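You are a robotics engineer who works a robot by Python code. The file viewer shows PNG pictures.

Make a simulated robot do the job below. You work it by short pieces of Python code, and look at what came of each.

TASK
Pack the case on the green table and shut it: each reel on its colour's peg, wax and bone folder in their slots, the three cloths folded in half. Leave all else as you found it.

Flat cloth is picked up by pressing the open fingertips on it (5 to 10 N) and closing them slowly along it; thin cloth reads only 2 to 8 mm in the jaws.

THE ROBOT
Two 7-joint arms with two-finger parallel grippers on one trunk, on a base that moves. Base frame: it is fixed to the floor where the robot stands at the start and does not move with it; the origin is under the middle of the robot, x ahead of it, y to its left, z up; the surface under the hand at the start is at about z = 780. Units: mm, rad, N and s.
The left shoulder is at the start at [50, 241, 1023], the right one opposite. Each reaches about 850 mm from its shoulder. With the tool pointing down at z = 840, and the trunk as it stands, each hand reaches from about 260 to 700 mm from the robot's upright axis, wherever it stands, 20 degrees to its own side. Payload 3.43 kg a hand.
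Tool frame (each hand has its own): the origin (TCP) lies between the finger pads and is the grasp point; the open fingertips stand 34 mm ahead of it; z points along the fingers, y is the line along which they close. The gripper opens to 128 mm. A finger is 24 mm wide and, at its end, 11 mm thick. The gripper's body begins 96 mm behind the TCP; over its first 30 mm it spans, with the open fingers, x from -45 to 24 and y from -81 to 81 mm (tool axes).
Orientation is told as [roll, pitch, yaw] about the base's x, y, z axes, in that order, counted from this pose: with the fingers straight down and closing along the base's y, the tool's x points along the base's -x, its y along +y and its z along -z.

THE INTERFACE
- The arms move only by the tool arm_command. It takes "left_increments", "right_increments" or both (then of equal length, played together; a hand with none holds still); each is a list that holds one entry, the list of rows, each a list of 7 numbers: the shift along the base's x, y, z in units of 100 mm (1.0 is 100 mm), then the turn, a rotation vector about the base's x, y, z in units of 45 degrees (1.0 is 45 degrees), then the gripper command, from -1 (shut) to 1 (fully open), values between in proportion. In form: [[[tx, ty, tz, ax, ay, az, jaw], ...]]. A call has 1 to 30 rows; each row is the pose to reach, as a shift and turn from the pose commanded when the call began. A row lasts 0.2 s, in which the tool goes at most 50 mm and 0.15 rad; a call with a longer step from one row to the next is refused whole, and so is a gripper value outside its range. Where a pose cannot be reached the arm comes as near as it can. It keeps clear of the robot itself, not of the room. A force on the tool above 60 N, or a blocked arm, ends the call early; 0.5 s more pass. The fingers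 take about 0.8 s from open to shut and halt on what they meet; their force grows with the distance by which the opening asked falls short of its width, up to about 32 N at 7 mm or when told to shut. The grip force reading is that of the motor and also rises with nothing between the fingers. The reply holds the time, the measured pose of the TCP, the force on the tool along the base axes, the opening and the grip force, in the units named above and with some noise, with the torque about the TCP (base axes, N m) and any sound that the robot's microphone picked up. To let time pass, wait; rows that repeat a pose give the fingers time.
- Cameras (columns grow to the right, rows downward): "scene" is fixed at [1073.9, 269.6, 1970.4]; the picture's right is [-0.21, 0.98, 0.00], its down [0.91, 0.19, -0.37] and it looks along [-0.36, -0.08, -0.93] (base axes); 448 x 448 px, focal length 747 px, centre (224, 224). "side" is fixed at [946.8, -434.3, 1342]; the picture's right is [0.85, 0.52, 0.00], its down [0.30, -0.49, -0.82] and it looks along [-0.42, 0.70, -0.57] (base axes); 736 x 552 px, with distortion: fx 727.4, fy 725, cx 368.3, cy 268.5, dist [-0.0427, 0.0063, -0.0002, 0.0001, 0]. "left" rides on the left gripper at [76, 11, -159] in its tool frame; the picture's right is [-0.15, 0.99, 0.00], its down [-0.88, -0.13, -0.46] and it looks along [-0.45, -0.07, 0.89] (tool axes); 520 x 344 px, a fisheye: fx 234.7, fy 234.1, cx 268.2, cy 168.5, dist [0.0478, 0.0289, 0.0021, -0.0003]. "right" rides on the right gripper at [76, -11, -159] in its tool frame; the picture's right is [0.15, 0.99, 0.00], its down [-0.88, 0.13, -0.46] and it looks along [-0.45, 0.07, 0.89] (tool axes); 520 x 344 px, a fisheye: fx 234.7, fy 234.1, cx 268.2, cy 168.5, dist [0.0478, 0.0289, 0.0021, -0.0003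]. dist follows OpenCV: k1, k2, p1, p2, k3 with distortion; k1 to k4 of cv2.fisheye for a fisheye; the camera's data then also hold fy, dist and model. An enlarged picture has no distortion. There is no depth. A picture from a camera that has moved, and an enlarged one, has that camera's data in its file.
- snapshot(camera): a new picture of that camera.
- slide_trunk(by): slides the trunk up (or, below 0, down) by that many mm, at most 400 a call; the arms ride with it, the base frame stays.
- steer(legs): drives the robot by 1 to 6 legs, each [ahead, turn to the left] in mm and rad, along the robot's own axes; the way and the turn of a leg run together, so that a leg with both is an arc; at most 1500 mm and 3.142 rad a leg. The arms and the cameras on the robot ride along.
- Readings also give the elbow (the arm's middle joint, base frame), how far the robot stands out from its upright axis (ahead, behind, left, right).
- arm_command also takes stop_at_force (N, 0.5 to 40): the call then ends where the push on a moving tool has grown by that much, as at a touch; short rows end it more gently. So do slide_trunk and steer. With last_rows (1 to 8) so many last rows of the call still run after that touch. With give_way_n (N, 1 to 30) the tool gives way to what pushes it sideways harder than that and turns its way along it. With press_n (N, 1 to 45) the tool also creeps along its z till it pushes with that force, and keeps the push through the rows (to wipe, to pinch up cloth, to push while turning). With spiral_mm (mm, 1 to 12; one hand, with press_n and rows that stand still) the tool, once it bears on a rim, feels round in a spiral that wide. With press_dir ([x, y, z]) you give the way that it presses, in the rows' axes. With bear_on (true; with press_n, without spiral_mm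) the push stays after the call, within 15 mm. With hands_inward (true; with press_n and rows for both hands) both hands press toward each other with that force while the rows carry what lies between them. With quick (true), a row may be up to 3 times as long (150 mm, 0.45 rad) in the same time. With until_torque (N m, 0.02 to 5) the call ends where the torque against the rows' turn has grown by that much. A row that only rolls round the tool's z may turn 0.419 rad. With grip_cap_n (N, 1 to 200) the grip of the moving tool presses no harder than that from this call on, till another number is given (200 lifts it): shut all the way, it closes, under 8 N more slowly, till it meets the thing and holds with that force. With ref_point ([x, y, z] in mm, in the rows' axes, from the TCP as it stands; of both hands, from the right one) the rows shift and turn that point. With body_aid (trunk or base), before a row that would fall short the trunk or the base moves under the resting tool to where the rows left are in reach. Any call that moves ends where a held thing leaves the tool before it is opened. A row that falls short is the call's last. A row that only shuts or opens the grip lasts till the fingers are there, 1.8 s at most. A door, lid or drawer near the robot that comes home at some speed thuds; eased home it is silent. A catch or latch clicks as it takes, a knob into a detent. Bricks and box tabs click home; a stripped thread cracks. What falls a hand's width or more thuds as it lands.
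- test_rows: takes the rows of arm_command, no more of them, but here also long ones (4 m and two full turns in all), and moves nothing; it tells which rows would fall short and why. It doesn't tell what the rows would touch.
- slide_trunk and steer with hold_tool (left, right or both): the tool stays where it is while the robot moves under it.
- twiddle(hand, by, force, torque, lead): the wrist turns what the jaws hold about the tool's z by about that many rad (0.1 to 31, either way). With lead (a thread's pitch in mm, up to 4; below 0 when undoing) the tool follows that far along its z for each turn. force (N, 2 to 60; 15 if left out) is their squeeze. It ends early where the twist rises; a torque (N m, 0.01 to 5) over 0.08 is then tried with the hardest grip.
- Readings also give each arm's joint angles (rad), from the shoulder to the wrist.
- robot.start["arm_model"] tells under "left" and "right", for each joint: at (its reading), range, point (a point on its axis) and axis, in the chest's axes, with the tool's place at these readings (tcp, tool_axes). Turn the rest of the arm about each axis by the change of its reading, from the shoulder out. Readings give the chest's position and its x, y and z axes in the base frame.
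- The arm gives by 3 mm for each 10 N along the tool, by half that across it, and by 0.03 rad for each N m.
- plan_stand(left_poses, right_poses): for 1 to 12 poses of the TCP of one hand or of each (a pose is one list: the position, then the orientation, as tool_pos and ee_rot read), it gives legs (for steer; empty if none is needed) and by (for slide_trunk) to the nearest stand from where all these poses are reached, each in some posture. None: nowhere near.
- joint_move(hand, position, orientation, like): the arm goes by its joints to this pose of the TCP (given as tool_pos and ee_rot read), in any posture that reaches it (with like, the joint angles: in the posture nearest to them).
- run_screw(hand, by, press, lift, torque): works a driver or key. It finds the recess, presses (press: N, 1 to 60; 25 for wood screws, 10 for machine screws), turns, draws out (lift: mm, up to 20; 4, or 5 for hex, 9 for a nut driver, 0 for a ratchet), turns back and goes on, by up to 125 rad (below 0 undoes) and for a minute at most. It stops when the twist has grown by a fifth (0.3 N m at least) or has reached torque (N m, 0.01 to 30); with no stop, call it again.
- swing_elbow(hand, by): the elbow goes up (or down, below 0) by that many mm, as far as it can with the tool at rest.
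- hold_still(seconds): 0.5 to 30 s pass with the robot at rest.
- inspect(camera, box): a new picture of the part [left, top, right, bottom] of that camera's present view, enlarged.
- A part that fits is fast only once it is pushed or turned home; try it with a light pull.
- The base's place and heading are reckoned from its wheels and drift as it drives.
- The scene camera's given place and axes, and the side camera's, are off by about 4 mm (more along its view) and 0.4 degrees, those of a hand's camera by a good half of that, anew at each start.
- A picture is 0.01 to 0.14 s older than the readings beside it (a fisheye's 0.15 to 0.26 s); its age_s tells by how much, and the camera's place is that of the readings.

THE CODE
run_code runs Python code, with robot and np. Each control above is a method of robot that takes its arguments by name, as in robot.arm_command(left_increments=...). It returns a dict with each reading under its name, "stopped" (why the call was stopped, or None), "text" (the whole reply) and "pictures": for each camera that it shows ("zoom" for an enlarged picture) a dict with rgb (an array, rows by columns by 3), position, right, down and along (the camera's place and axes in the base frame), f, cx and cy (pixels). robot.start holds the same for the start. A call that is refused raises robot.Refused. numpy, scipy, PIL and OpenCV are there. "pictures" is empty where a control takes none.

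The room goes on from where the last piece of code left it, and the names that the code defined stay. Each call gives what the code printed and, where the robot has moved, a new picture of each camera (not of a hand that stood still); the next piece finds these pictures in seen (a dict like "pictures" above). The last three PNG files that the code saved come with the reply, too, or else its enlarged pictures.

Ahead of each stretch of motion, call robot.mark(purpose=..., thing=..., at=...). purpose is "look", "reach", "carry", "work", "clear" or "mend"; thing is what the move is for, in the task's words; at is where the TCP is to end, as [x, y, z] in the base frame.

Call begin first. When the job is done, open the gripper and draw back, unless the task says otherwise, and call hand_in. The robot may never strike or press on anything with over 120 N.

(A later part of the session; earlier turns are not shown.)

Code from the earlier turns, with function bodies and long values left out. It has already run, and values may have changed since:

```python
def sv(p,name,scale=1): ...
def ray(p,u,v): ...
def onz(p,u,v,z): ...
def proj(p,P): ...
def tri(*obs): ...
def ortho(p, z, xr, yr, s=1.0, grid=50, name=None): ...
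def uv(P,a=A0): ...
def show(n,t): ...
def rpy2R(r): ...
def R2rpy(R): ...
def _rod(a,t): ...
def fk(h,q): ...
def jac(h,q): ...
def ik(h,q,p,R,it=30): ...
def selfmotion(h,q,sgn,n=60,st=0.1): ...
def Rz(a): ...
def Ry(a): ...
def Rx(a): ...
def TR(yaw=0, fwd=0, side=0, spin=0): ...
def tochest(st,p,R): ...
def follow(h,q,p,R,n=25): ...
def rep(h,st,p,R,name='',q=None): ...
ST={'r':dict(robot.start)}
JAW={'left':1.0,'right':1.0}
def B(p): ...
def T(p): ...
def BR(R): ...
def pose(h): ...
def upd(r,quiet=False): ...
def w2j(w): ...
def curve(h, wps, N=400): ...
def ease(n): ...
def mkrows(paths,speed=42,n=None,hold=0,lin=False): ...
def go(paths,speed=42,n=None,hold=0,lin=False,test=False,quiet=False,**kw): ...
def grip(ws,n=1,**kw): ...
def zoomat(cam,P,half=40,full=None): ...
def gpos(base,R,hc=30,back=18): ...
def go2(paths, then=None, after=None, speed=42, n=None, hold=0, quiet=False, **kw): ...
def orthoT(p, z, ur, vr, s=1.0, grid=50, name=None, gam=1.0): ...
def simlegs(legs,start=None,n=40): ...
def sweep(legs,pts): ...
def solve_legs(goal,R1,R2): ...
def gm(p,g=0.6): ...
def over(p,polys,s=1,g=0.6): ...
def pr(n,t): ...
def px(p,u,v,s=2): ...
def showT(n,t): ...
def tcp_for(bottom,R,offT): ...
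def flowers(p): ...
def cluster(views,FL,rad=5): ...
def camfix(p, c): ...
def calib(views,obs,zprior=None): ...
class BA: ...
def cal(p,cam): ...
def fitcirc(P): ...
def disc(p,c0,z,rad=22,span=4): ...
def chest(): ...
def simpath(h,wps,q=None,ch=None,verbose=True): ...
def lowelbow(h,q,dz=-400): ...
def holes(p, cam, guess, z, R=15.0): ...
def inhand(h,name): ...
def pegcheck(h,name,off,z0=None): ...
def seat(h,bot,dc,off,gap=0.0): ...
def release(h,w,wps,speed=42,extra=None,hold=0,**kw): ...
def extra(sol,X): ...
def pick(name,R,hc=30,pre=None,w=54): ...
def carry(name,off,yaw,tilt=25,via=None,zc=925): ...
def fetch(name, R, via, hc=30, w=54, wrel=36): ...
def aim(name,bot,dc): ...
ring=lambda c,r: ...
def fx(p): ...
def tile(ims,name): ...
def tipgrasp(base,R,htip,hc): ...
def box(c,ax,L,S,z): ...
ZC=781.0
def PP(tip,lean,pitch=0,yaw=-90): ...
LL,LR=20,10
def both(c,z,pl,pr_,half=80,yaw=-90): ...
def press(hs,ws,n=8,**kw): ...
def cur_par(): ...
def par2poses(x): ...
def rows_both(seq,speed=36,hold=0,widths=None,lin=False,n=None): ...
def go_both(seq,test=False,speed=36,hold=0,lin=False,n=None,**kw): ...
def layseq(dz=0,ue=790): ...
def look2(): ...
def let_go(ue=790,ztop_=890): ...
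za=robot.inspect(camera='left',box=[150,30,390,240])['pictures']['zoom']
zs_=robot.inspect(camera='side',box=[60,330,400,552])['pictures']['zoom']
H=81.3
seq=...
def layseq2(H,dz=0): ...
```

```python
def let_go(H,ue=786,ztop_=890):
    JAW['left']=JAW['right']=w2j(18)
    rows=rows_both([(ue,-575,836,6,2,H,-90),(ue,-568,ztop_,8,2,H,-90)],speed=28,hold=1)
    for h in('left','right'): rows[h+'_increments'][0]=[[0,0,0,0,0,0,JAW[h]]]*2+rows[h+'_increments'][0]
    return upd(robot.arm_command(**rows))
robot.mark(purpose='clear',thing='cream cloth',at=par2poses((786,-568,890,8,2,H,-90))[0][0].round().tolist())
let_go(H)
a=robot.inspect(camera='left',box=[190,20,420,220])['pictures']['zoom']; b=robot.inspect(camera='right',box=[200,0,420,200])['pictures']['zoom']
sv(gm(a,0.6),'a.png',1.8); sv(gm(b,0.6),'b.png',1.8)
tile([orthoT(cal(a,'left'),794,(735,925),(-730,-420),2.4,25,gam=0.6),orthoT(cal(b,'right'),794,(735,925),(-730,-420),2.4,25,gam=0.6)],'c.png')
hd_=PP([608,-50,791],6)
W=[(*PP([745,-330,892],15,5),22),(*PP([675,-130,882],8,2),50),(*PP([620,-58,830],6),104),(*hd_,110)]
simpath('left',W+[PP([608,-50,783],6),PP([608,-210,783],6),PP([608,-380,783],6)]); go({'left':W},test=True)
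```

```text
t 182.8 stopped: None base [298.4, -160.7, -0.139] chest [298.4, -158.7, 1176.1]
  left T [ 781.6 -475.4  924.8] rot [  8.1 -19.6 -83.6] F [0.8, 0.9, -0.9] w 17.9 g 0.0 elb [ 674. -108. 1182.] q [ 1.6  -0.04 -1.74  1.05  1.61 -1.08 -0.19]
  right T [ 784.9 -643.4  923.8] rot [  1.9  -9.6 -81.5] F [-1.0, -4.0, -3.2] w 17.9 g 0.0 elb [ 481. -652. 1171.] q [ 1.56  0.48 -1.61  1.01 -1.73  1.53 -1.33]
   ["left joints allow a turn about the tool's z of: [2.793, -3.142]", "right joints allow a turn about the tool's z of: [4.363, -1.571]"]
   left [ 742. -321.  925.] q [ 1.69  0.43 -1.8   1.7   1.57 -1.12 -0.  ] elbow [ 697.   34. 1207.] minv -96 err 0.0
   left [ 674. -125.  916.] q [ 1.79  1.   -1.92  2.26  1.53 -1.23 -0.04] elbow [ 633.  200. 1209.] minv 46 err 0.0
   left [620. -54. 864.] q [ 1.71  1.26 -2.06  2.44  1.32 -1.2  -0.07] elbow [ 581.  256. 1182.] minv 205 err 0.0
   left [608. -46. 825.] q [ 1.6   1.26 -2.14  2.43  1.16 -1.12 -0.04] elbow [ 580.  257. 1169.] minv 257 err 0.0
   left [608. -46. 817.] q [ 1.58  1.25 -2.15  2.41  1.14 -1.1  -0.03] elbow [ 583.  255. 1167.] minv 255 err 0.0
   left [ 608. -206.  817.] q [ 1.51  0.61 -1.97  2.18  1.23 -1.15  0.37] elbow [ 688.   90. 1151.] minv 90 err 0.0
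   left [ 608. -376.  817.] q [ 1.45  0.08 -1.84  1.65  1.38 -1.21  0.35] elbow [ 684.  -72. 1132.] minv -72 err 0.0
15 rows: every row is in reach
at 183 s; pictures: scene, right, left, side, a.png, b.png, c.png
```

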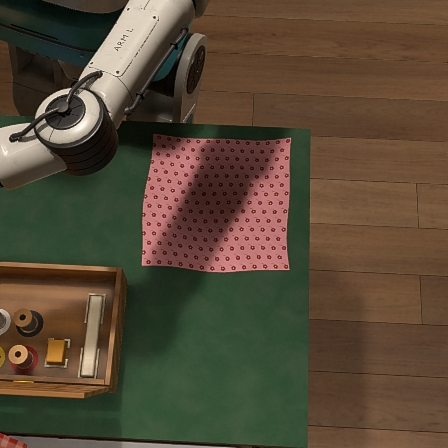

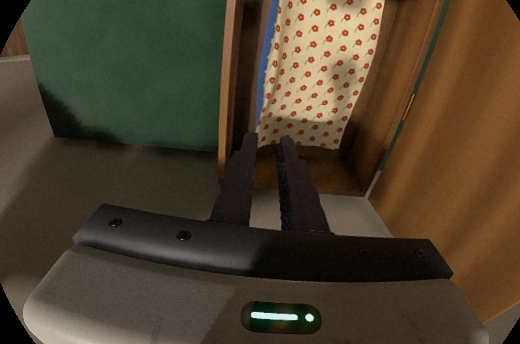

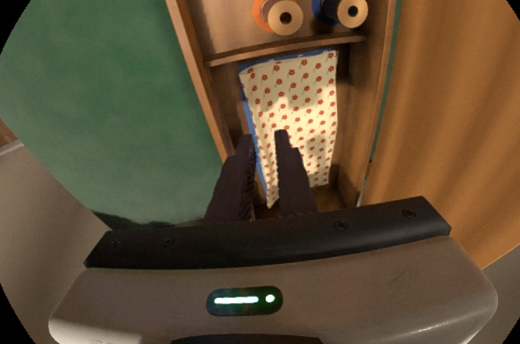

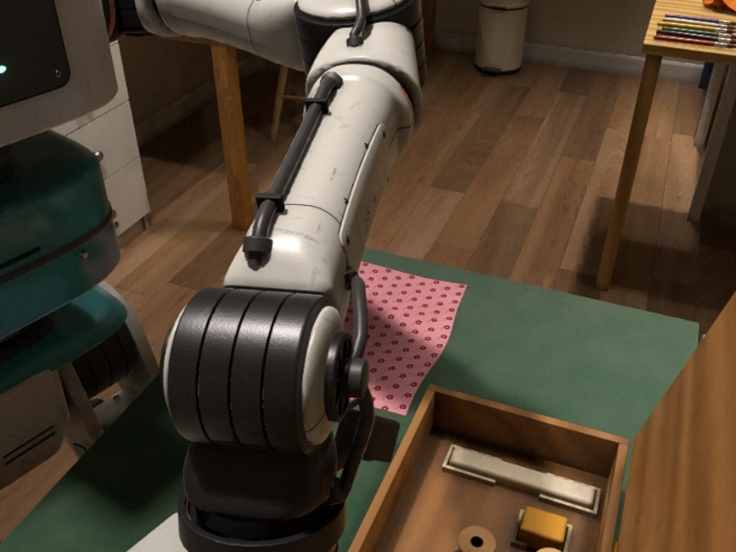

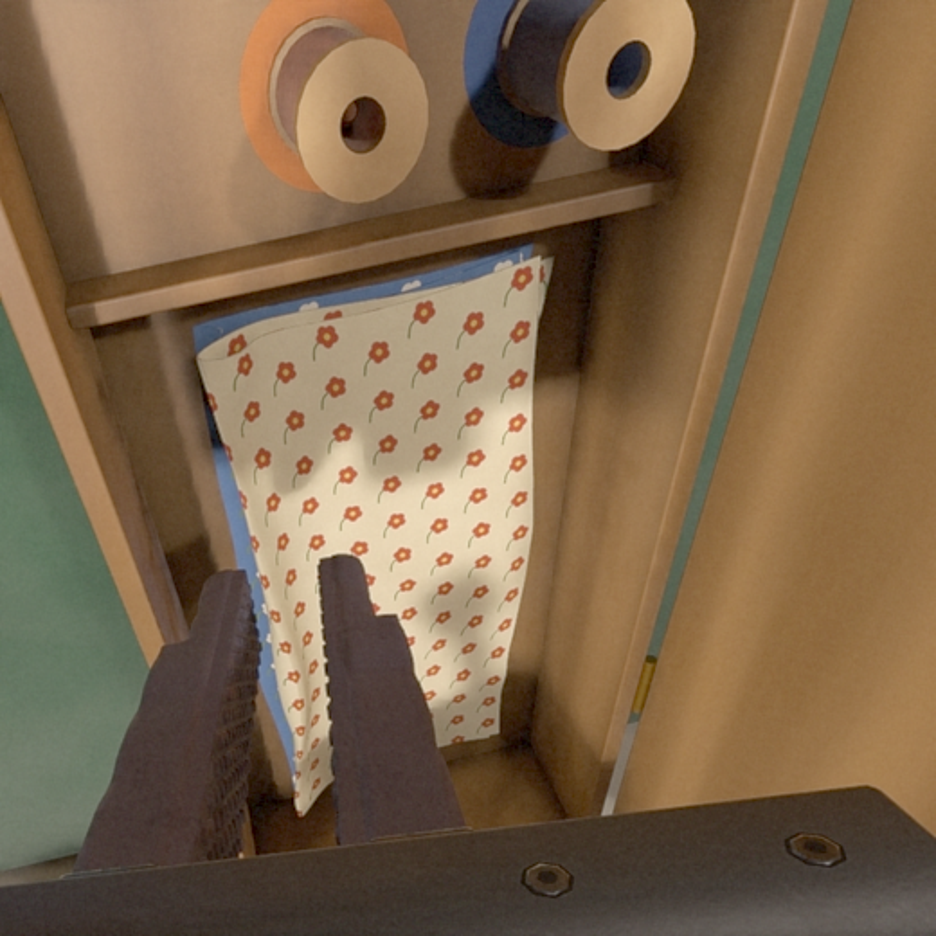

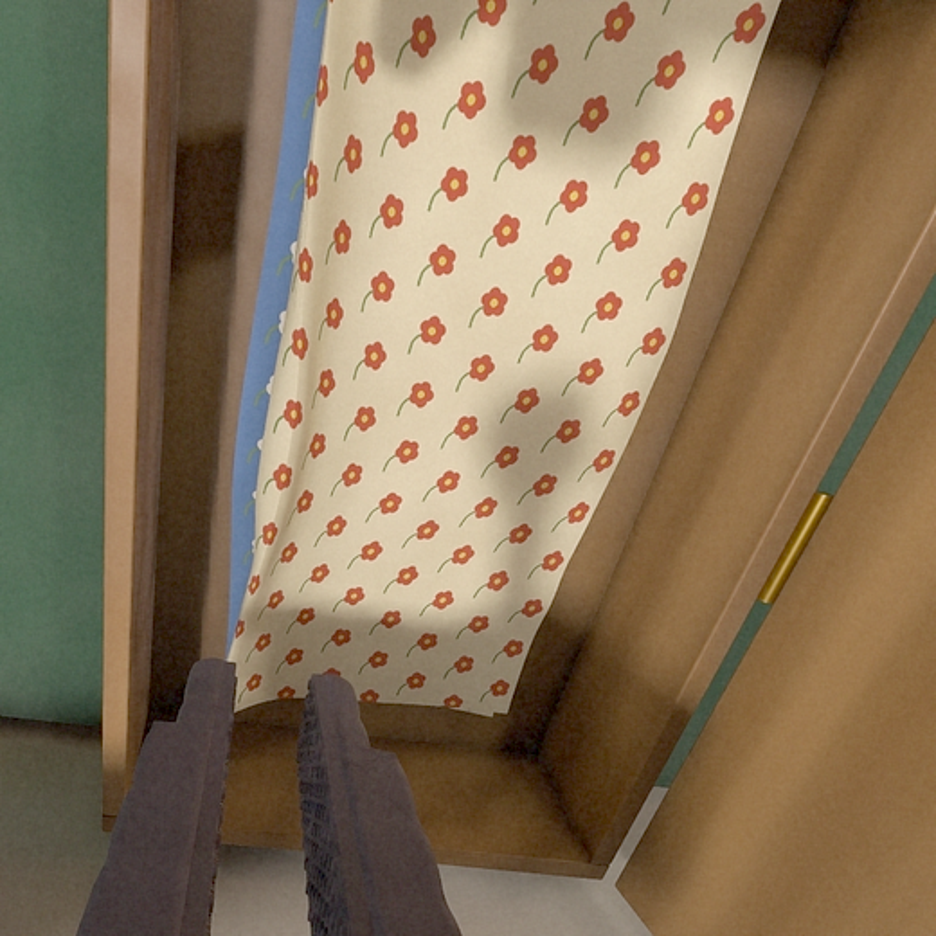

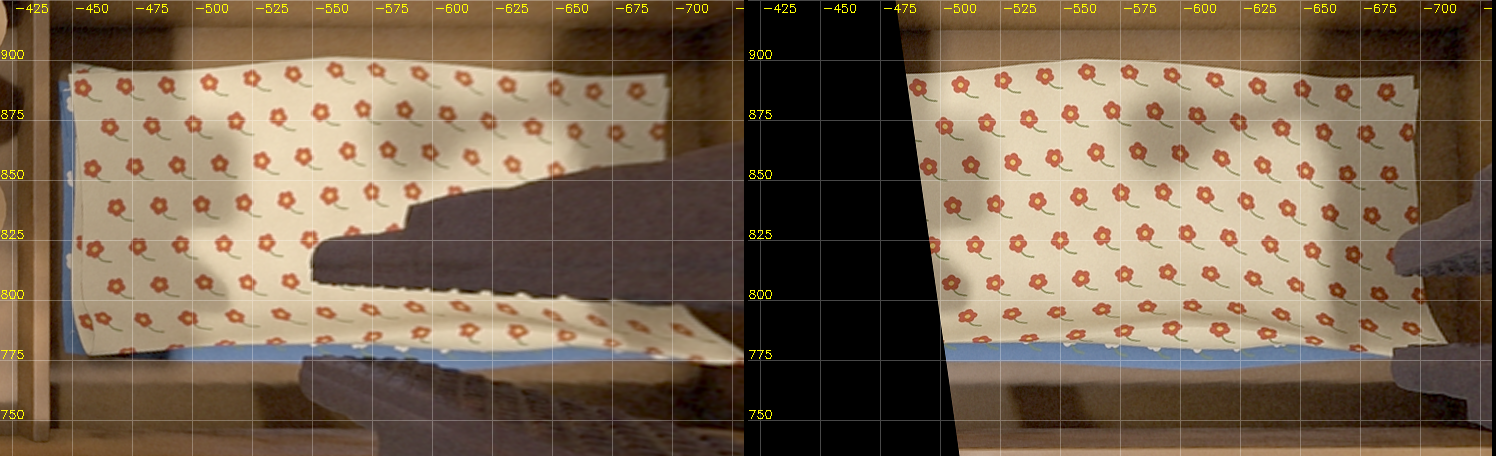

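```python
showT('cream fold right end',tri(px(cal(a,'left'),300,816,1.8),px(cal(b,'right'),237,713,1.8)))
showT('cream hem right',tri(px(cal(a,'left'),498,734,1.8),px(cal(b,'right'),509,713,1.8)))
robot.mark(purpose='reach',thing='pink cloth',at=hd_[0].round().tolist())
go({'left':W},speed=38,hold=1)
press(['left'],[110]*5,6)
p,R=pose('left'); tgt=p+B([0,-330,0])
a0=robot.inspect(camera='left',box=[60,0,480,230])['pictures']['zoom']
robot.mark(purpose='work',thing='pink cloth (slide within reach of both hands)',at=tgt.round().tolist())
go({'left':[(tgt,None,None)]},speed=20,hold=1,press_n=6,press_dir=[0,0,-1])
a=robot.inspect(camera='left',box=[60,0,480,230])['pictures']['zoom']
tile([orthoT(cal(a0,'left'),ZC,(430,730),(-90,210),2.4,25,gam=0.7),orthoT(cal(a,'left'),ZC,(430,730),(-420,-120),2.4,25,gam=0.7)],'b.png')
```

```text
cream fold right end T [ 778.7 -695.6  819.1] [3.6 3.6]
cream hem right T [ 893.5 -695.8  795.6] [0.3 0.3]
t 186.4 stopped: None base [298.4, -160.6, -0.139] chest [298.4, -158.7, 1175.9]
  left T [608.  -45.7 823.8] rot [  0.3  -6.2 -81.4] F [-0.3, -0.3, 0.4] w 108.5 g 0.1 elb [ 579.  258. 1170.] q [ 1.62  1.26 -2.16  2.43  1.15 -1.11 -0.04]
  right T [ 784.9 -643.4  923.5] rot [  1.8  -9.6 -81.5] F [0.0, -3.4, -2.1] w 17.9 g 0.0 elb [ 482. -652. 1171.] q [ 1.56  0.48 -1.61  1.01 -1.73  1.53 -1.33]
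   ["left joints allow a turn about the tool's z of: [2.967, -2.967]"]
t 187.7 stopped: None base [298.5, -160.6, -0.139] chest [298.2, -158.8, 1176.0]
  left T [607.7 -46.3 817. ] rot [  0.2  -6.2 -81.5] F [0.1, 1.7, 6.5] w 108.5 g 0.0 elb [ 582.  255. 1168.] q [ 1.6   1.25 -2.17  2.42  1.13 -1.09 -0.03]
  right T [ 784.8 -643.4  923.6] rot [  1.8  -9.6 -81.5] F [0.1, -3.6, -2.1] w 17.9 g 0.0 elb [ 482. -652. 1171.] q [ 1.56  0.48 -1.61  1.01 -1.73  1.53 -1.33]
   ["left joints allow a turn about the tool's z of: [2.967, -2.967]"]
  tip left [607.8 -50.  783.2]
t 191.9 stopped: None base [298.4, -160.6, -0.139] chest [298.1, -158.5, 1175.9]
  left T [ 607.4 -375.6  817. ] rot [  0.2  -5.9 -81.5] F [-0.7, 3.8, 5.8] w 108.5 g 0.1 elb [ 683.  -70. 1122.] q [ 1.41  0.09 -1.8   1.66  1.35 -1.25  0.33]
  right T [ 784.7 -643.2  923.8] rot [  1.8  -9.7 -81.5] F [-0.2, -3.7, -2.3] w 17.9 g 0.0 elb [ 482. -652. 1171.] q [ 1.56  0.48 -1.61  1.01 -1.73  1.53 -1.33]
   ["left joints allow a turn about the tool's z of: [3.316, -3.316]"]
at 192 s; pictures: scene, left, side, b.png
```

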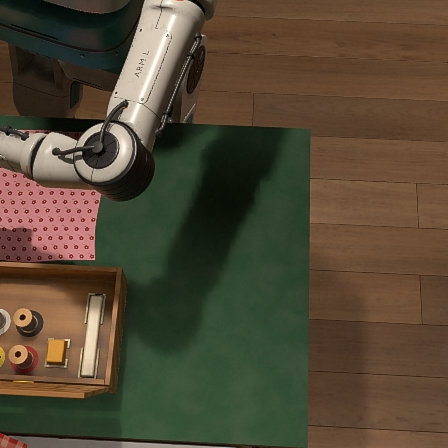

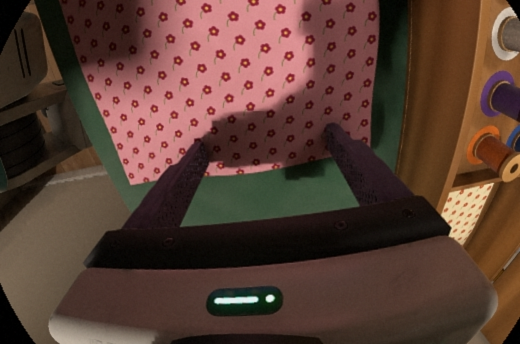

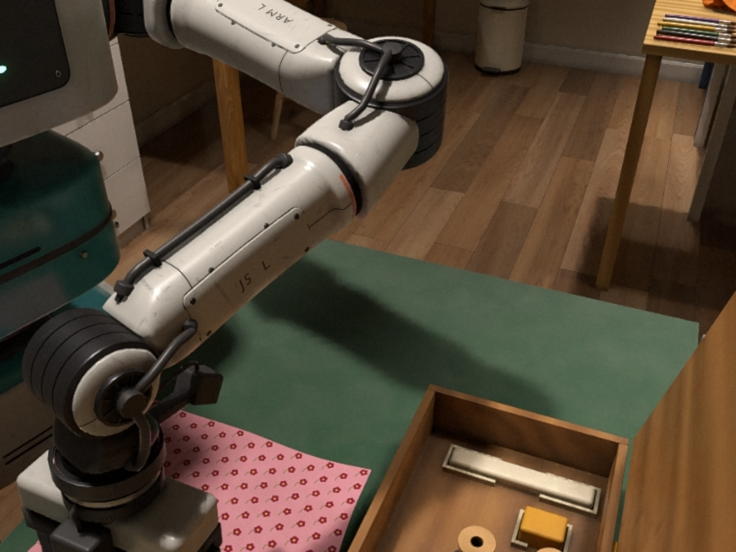

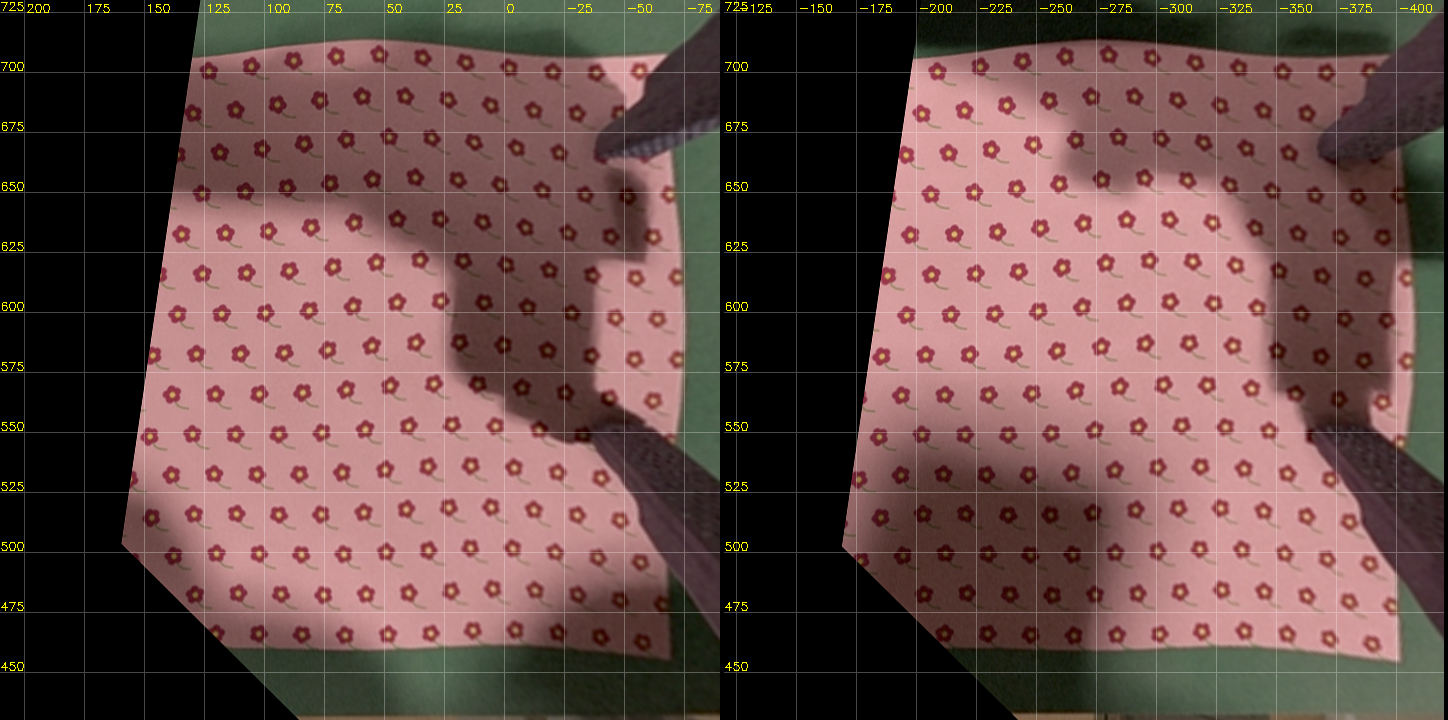

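```python
WP=38; p,R=pose('left')
hl=PP([582.5,-197,795],LL); hr=PP([583.5,-361,792],LR)
Wr=[(*PP([765,-545,893],LR,2),26),(*PP([685,-432,882],LR,0),34),(*PP([598,-367,830],LR,0),WP),(*hr,WP)]
robot.mark(purpose='reach',thing='pink cloth',at=hl[0].round().tolist())
go({'left':[(p+B([0,2,16]),R,110),(*PP([594,-280,812],13),70),(*PP([584,-205,803],LL),WP),(*hl,WP)],'right':Wr},speed=38,hold=1)
robot.mark(purpose='work',thing='pink cloth',at=(hl[0]-[0,0,9]).round().tolist())
press(['left','right'],[WP]*6,8)
press(['left','right'],[32,26,20,14,0,0],8)
sv(gm(robot.inspect(camera='left',box=[150,60,390,240])['pictures']['zoom'],0.6),'a.png',1.8)
sv(gm(robot.inspect(camera='right',box=[150,20,390,230])['pictures']['zoom'],0.6),'b.png',1.8)
```

```text
t 195.1 stopped: None base [298.4, -160.6, -0.139] chest [298.4, -158.7, 1176.0]
  left T [ 582.8 -186.   825. ] rot [  0.  -20.3 -80.9] F [-0.6, 0.3, -0.1] w 39.7 g 0.1 elb [ 646.  179. 1126.] q [ 1.35  0.92 -1.91  2.39  0.98 -1.    0.33]
  right T [ 583.7 -355.7  824.8] rot [  0.3 -10.1 -80.8] F [1.2, -3.5, 1.6] w 38.1 g 0.2 elb [ 510. -601. 1113.] q [ 1.38  0.28 -1.77  1.93 -1.88  1.57 -0.18]
   ["left joints allow a turn about the tool's z of: [3.84, -3.665]", "right joints allow a turn about the tool's z of: [3.316, -2.793]"]
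t 196.6 stopped: None base [298.4, -160.7, -0.139] chest [297.6, -158.7, 1176.2]
  left T [ 582.6 -186.3  818. ] rot [  0.3 -20.4 -81. ] F [0.0, 1.4, 6.8] w 37.1 g 1.3 elb [ 646.  178. 1121.] q [ 1.33  0.91 -1.92  2.38  0.95 -0.99  0.33]
  right T [ 583.5 -355.8  816.8] rot [  0.2 -10.1 -80.7] F [-0.1, -4.1, 10.5] w 38.1 g 0.6 elb [ 509. -600. 1109.] q [ 1.36  0.28 -1.78  1.92 -1.89  1.56 -0.19]
   ["left joints allow a turn about the tool's z of: [3.84, -3.665]", "right joints allow a turn about the tool's z of: [3.316, -2.793]"]
  tip left [ 582.8 -198.2  786.1]
  tip right [ 583.7 -361.7  783.3]
t 203.8 stopped: None base [298.4, -160.6, -0.139] chest [297.5, -158.7, 1176.1]
  left T [ 582.1 -186.6  818. ] rot [  0.  -20.4 -80.8] F [-1.2, 1.0, 9.9] w 3.5 g 5.1 elb [ 646.  178. 1121.] q [ 1.33  0.91 -1.91  2.38  0.96 -0.99  0.33]
  right T [ 583.3 -355.   816.9] rot [  0.4  -9.8 -80.7] F [-0.1, -2.4, 7.1] w 3.8 g 3.5 elb [ 509. -601. 1109.] q [ 1.36  0.28 -1.78  1.92 -1.9   1.56 -0.19]
   ["left joints allow a turn about the tool's z of: [3.84, -3.84]", "right joints allow a turn about the tool's z of: [3.316, -2.793]"]
  tip left [ 582.1 -198.4  786.1]
  tip right [ 583.6 -360.8  783.4]
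at 204 s; pictures: scene, right, left, side, a.png, b.png
```

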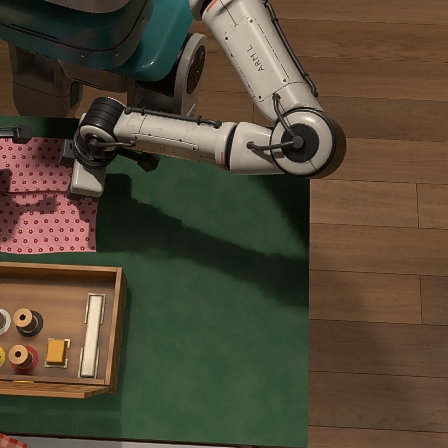

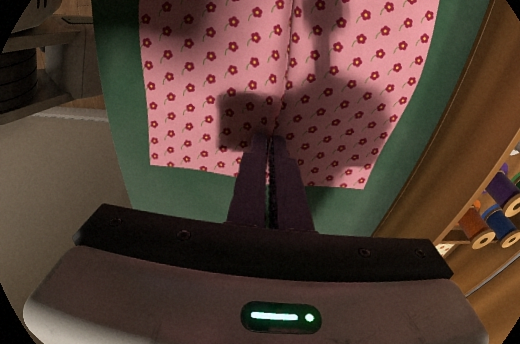

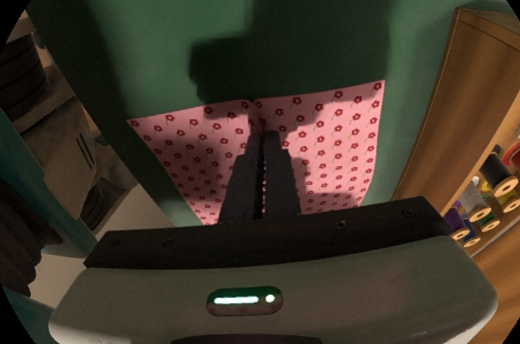

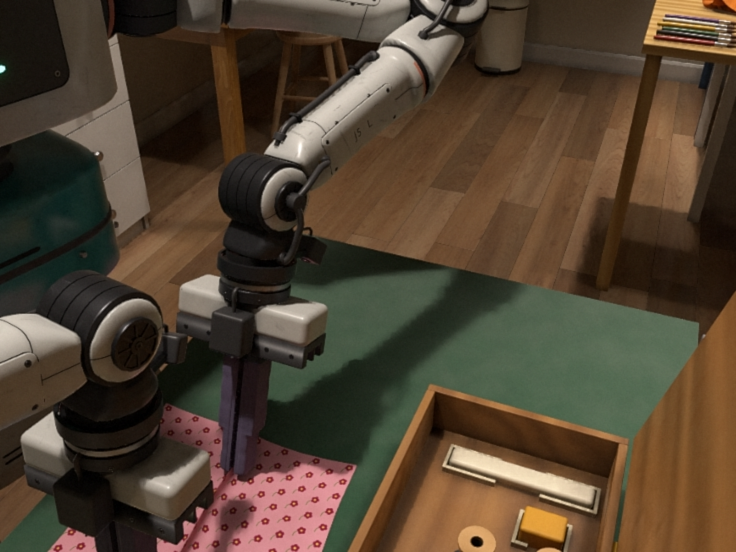

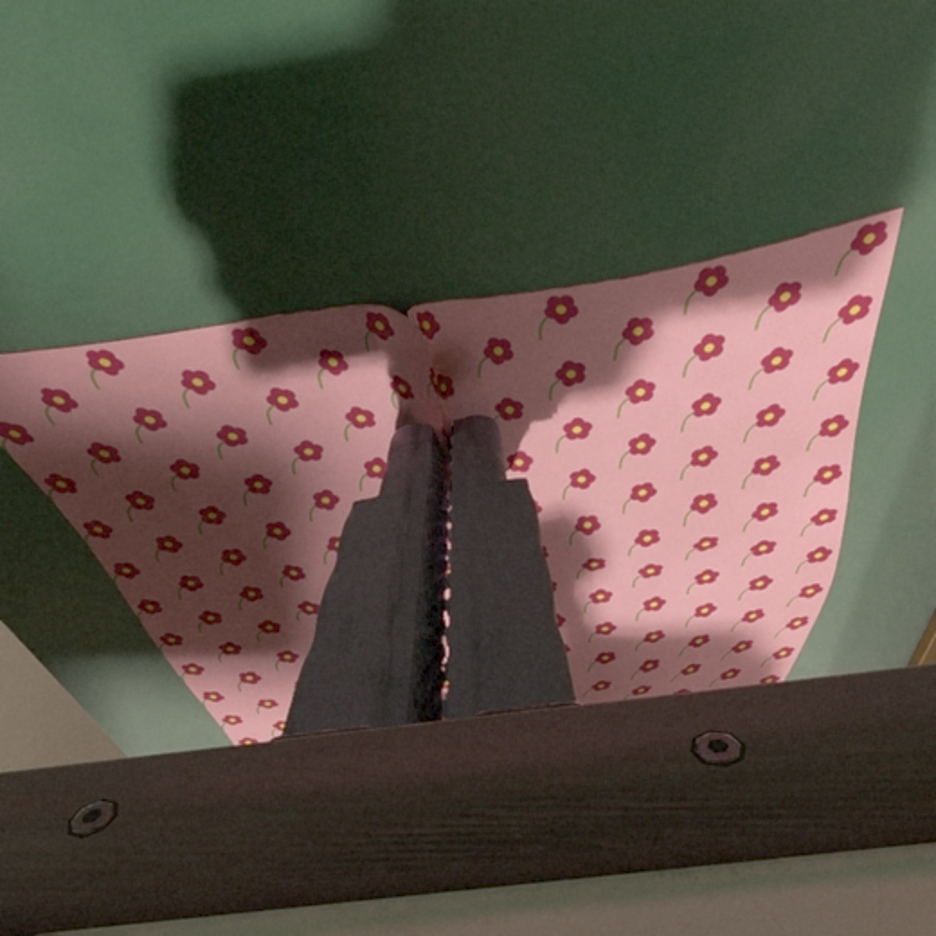

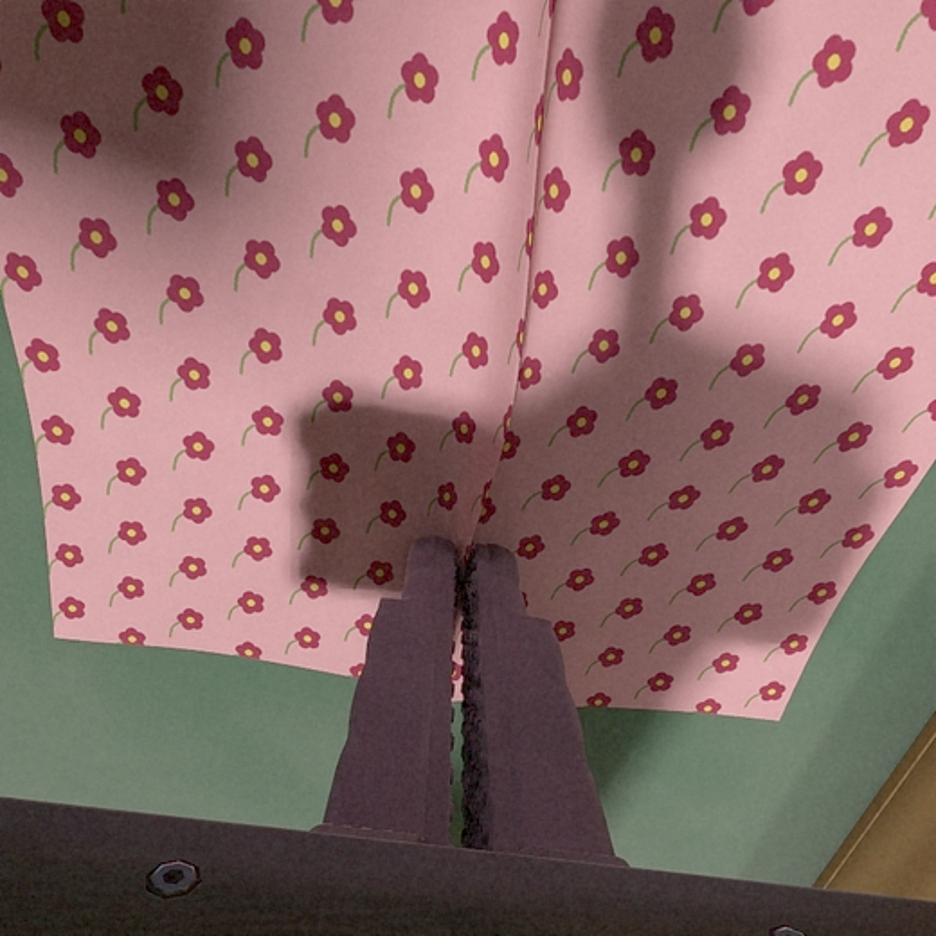

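```python
grip({'left':0,'right':0},n=4,grip_cap_n=25)
s=ST['r']; assert s['left_gripper_force']>15 and s['right_gripper_force']>15
x=cur_par(); print(x.round(1)); H=x[5]-0.5
seq=[(585,-283,830,0,0,x[5],-90),(594,-297,888,1,0,H,-90),(626,-327,942,5,1,H,-90)]
robot.mark(purpose='work',thing='pink cloth (fold in half)',at=par2poses(seq[-1])[0][0].round().tolist())
go_both(seq,speed=26,hold=1,grip_cap_n=200)
za=robot.inspect(camera='left',box=[150,30,390,240])['pictures']['zoom']; zs_=robot.inspect(camera='side',box=[60,330,400,552])['pictures']['zoom']
sv(gm(za,0.6),'a.png',1.8); sv(gm(robot.inspect(camera='right',box=[150,10,390,230])['pictures']['zoom'],0.6),'b.png',1.8); sv(gm(zs_,0.7),'c.png',1.4)
```

```text
t 204.7 stopped: None base [298.4, -160.7, -0.139] chest [297.5, -158.8, 1176.0]
  left T [ 581.9 -186.3  818. ] rot [  0.1 -20.7 -81. ] F [-1.0, 0.5, 9.5] w 1.9 g 32.2 elb [ 644.  179. 1121.] q [ 1.33  0.92 -1.91  2.38  0.95 -0.98  0.33]
  right T [ 583.  -355.   816.9] rot [  0.2  -9.8 -80.9] F [0.3, -2.2, 5.4] w 2.2 g 31.9 elb [ 509. -600. 1109.] q [ 1.36  0.28 -1.78  1.92 -1.89  1.56 -0.18]
   ["left joints allow a turn about the tool's z of: [3.84, -3.84]", "right joints allow a turn about the tool's z of: [3.316, -2.793]"]
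[ 582.6 -279.5  783.8   -0.     0.2   81.2  -89.6]
t 207.2 stopped: None base [298.4, -160.6, -0.139] chest [298.5, -158.7, 1175.6]
  left T [ 624.4 -234.5  972.3] rot [  5.  -19.3 -82.5] F [0.4, 1.1, -1.0] w 1.9 g 32.1 elb [ 672.  137. 1206.] q [ 1.7   0.77 -1.64  2.34  1.48 -1.23  0.31]
  right T [ 626.1 -402.5  972.1] rot [  0.9 -10.6 -81. ] F [-0.8, -1.0, -0.7] w 2.2 g 32.0 elb [ 495. -632. 1209.] q [ 1.69  0.4  -1.6   1.9  -1.55  1.71 -0.38]
   ["left joints allow a turn about the tool's z of: [3.316, -2.618]", "right joints allow a turn about the tool's z of: [3.316, -2.618]"]
  par [ 626.9 -327.2  938.5    4.8    1.    81.5  -90.1]
at 208 s; pictures: scene, right, left, side, a.png, b.png, c.png
```

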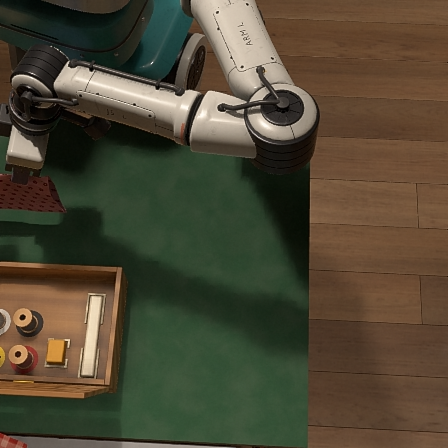

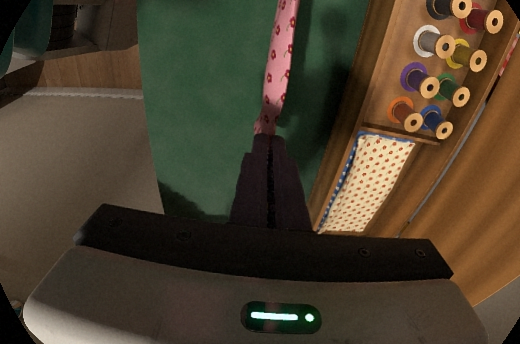

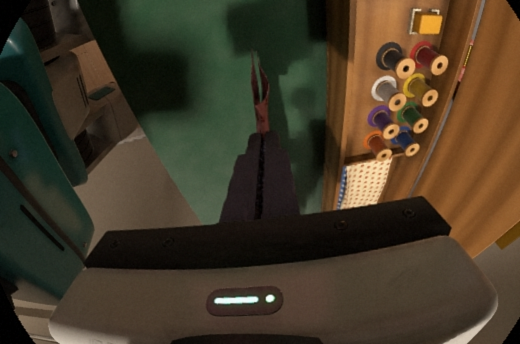

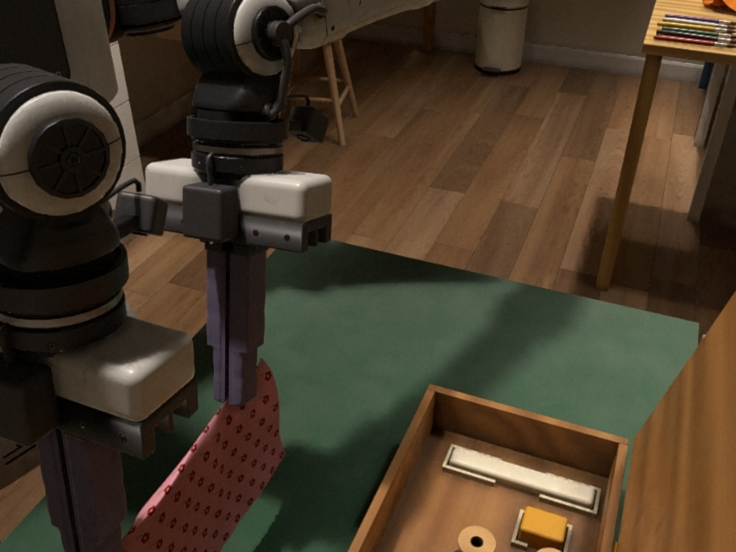

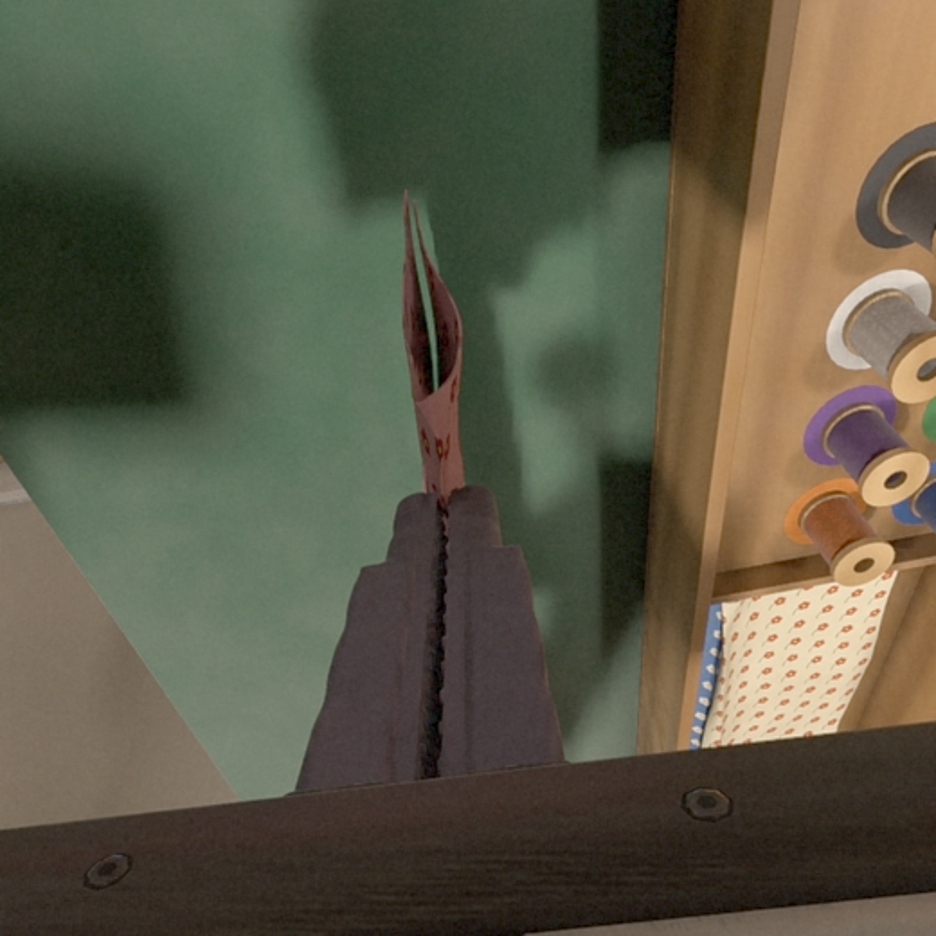

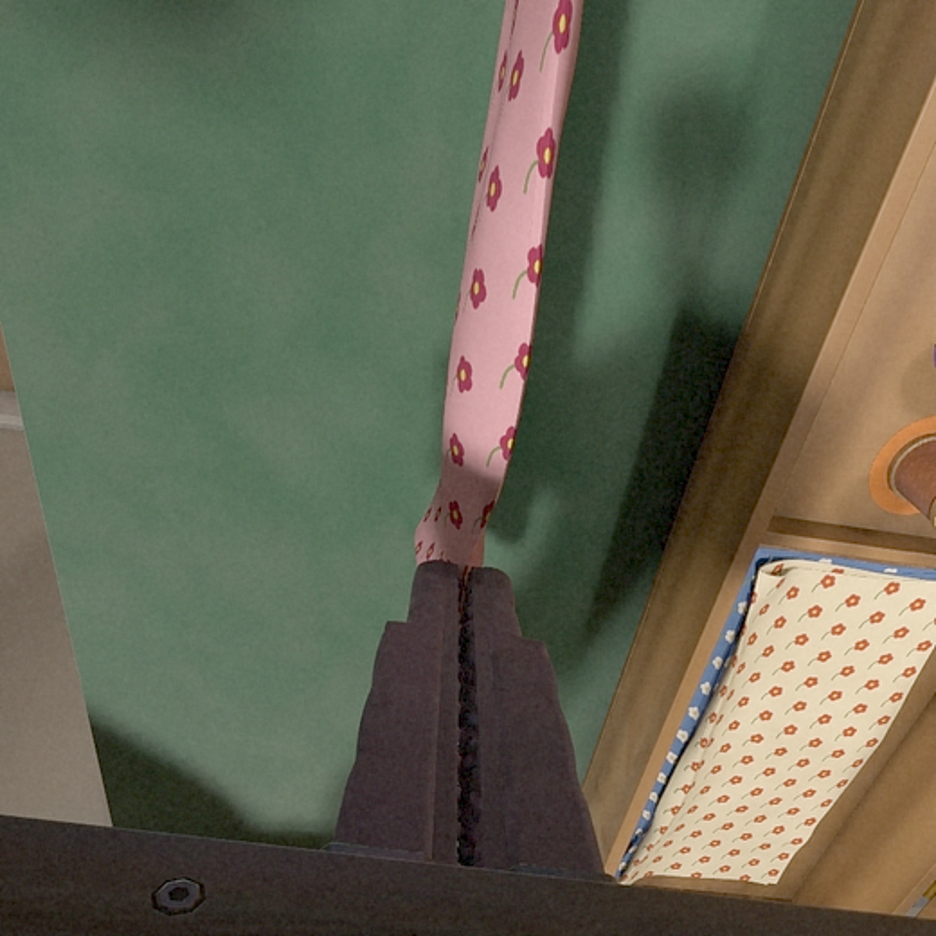

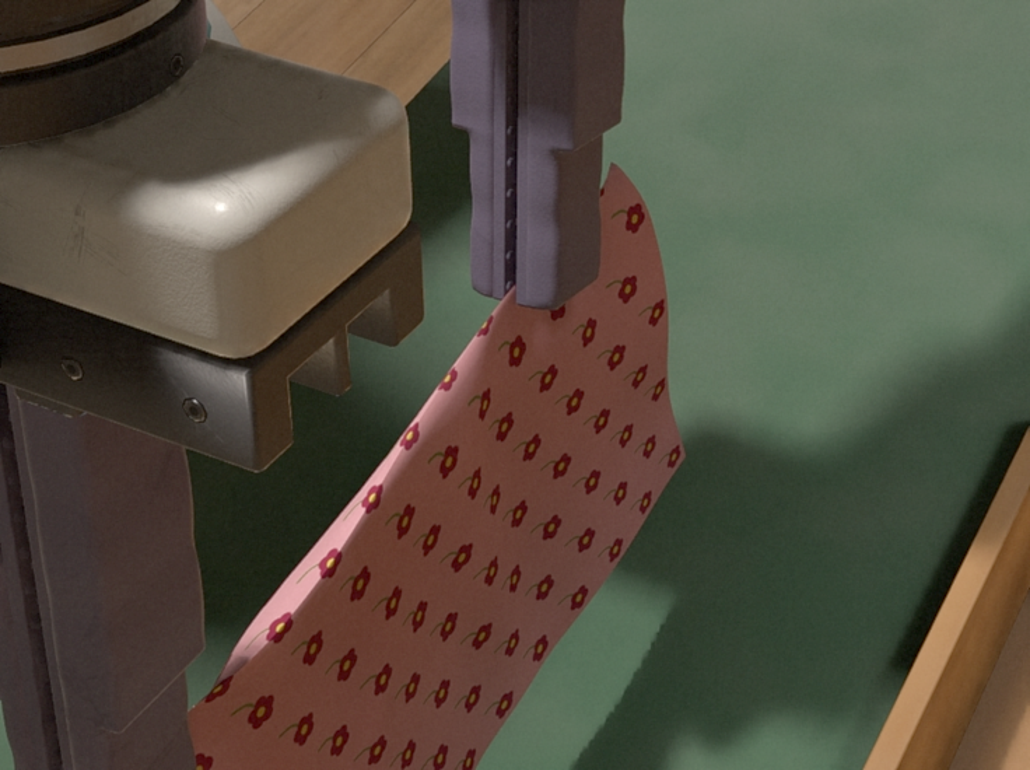

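```python
seq=[(685,-374,985,13,3,H,-90),(780,-470,998,24,6,H,-90),(850,-556,994,31,14,H,-90),(882,-577,958,34,21,H,-90),(904,-577,917,36,26,H,-90)]
robot.mark(purpose='carry',thing='pink cloth',at=par2poses((787,-577,814,6,2,H,-90))[0][0].round().tolist())
go_both(seq,speed=30,hold=2)
sv(gm(robot.inspect(camera='left',box=[150,20,390,240])['pictures']['zoom'],0.6),'c.png',1.6)
s=ST['r']; assert s['left_gripper_force']>15 and s['right_gripper_force']>15 and s['stopped'] is None
seq=[(888,-577,902,34,23,H,-90),(860,-577,887,28,17,H,-90),(825,-577,861,19,10,H,-90),(799,-577,834,10,4,H,-90),(788,-577,814,6,2,H,-90)]
robot.mark(purpose='work',thing='pink cloth (lay folded in the case)',at=par2poses(seq[-1])[0][0].round().tolist())
go_both(seq,speed=15,hold=1)
look2();
```

```text
t 211.9 stopped: None base [298.4, -160.7, -0.139] chest [298.5, -158.8, 1178.3]
  left T [ 884.9 -484.9  944.8] rot [ 37.7 -16.3 -92.9] F [0.3, -0.7, 0.2] w 1.9 g 32.0 elb [ 669. -120. 1174.] q [ 1.57 -0.08 -1.78  0.98  1.08 -0.95 -0.09]
  right T [ 889.5 -651.8  947. ] rot [ 26.1  -8.8 -85.4] F [-1.9, 0.2, -0.8] w 2.2 g 32.3 elb [ 490. -642. 1169.] q [ 1.54  0.44 -1.59  0.91 -1.84  1.13 -1.29]
   ["left joints allow a turn about the tool's z of: [2.967, -3.491]", "right joints allow a turn about the tool's z of: [4.363, -1.745]"]
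  par [ 903.9 -577.1  916.9   36.    25.8   80.5  -89.9]
t 215.5 stopped: None base [298.4, -160.7, -0.139] chest [298.4, -158.9, 1177.4]
  left T [ 784.2 -484.7  847.3] rot [  6.6 -19.9 -83.7] F [0.7, 0.3, 0.0] w 1.9 g 31.9 elb [ 661. -125. 1117.] q [ 1.38 -0.1  -1.63  0.88  1.45 -1.05 -0.31]
  right T [ 786.2 -651.9  847.1] rot [  2.3 -10.  -81.3] F [1.2, -4.0, 0.4] w 2.2 g 31.8 elb [ 484. -646. 1137.] q [ 1.44  0.46 -1.66  0.93 -1.76  1.37 -1.35]
   ["left joints allow a turn about the tool's z of: [2.618, -3.316]", "right joints allow a turn about the tool's z of: [4.363, -1.571]"]
  par [ 787.6 -577.1  813.6    6.     2.3   80.7  -90. ]
at 216 s; pictures: scene, right, left, side, c.png, a.png, b.png
```

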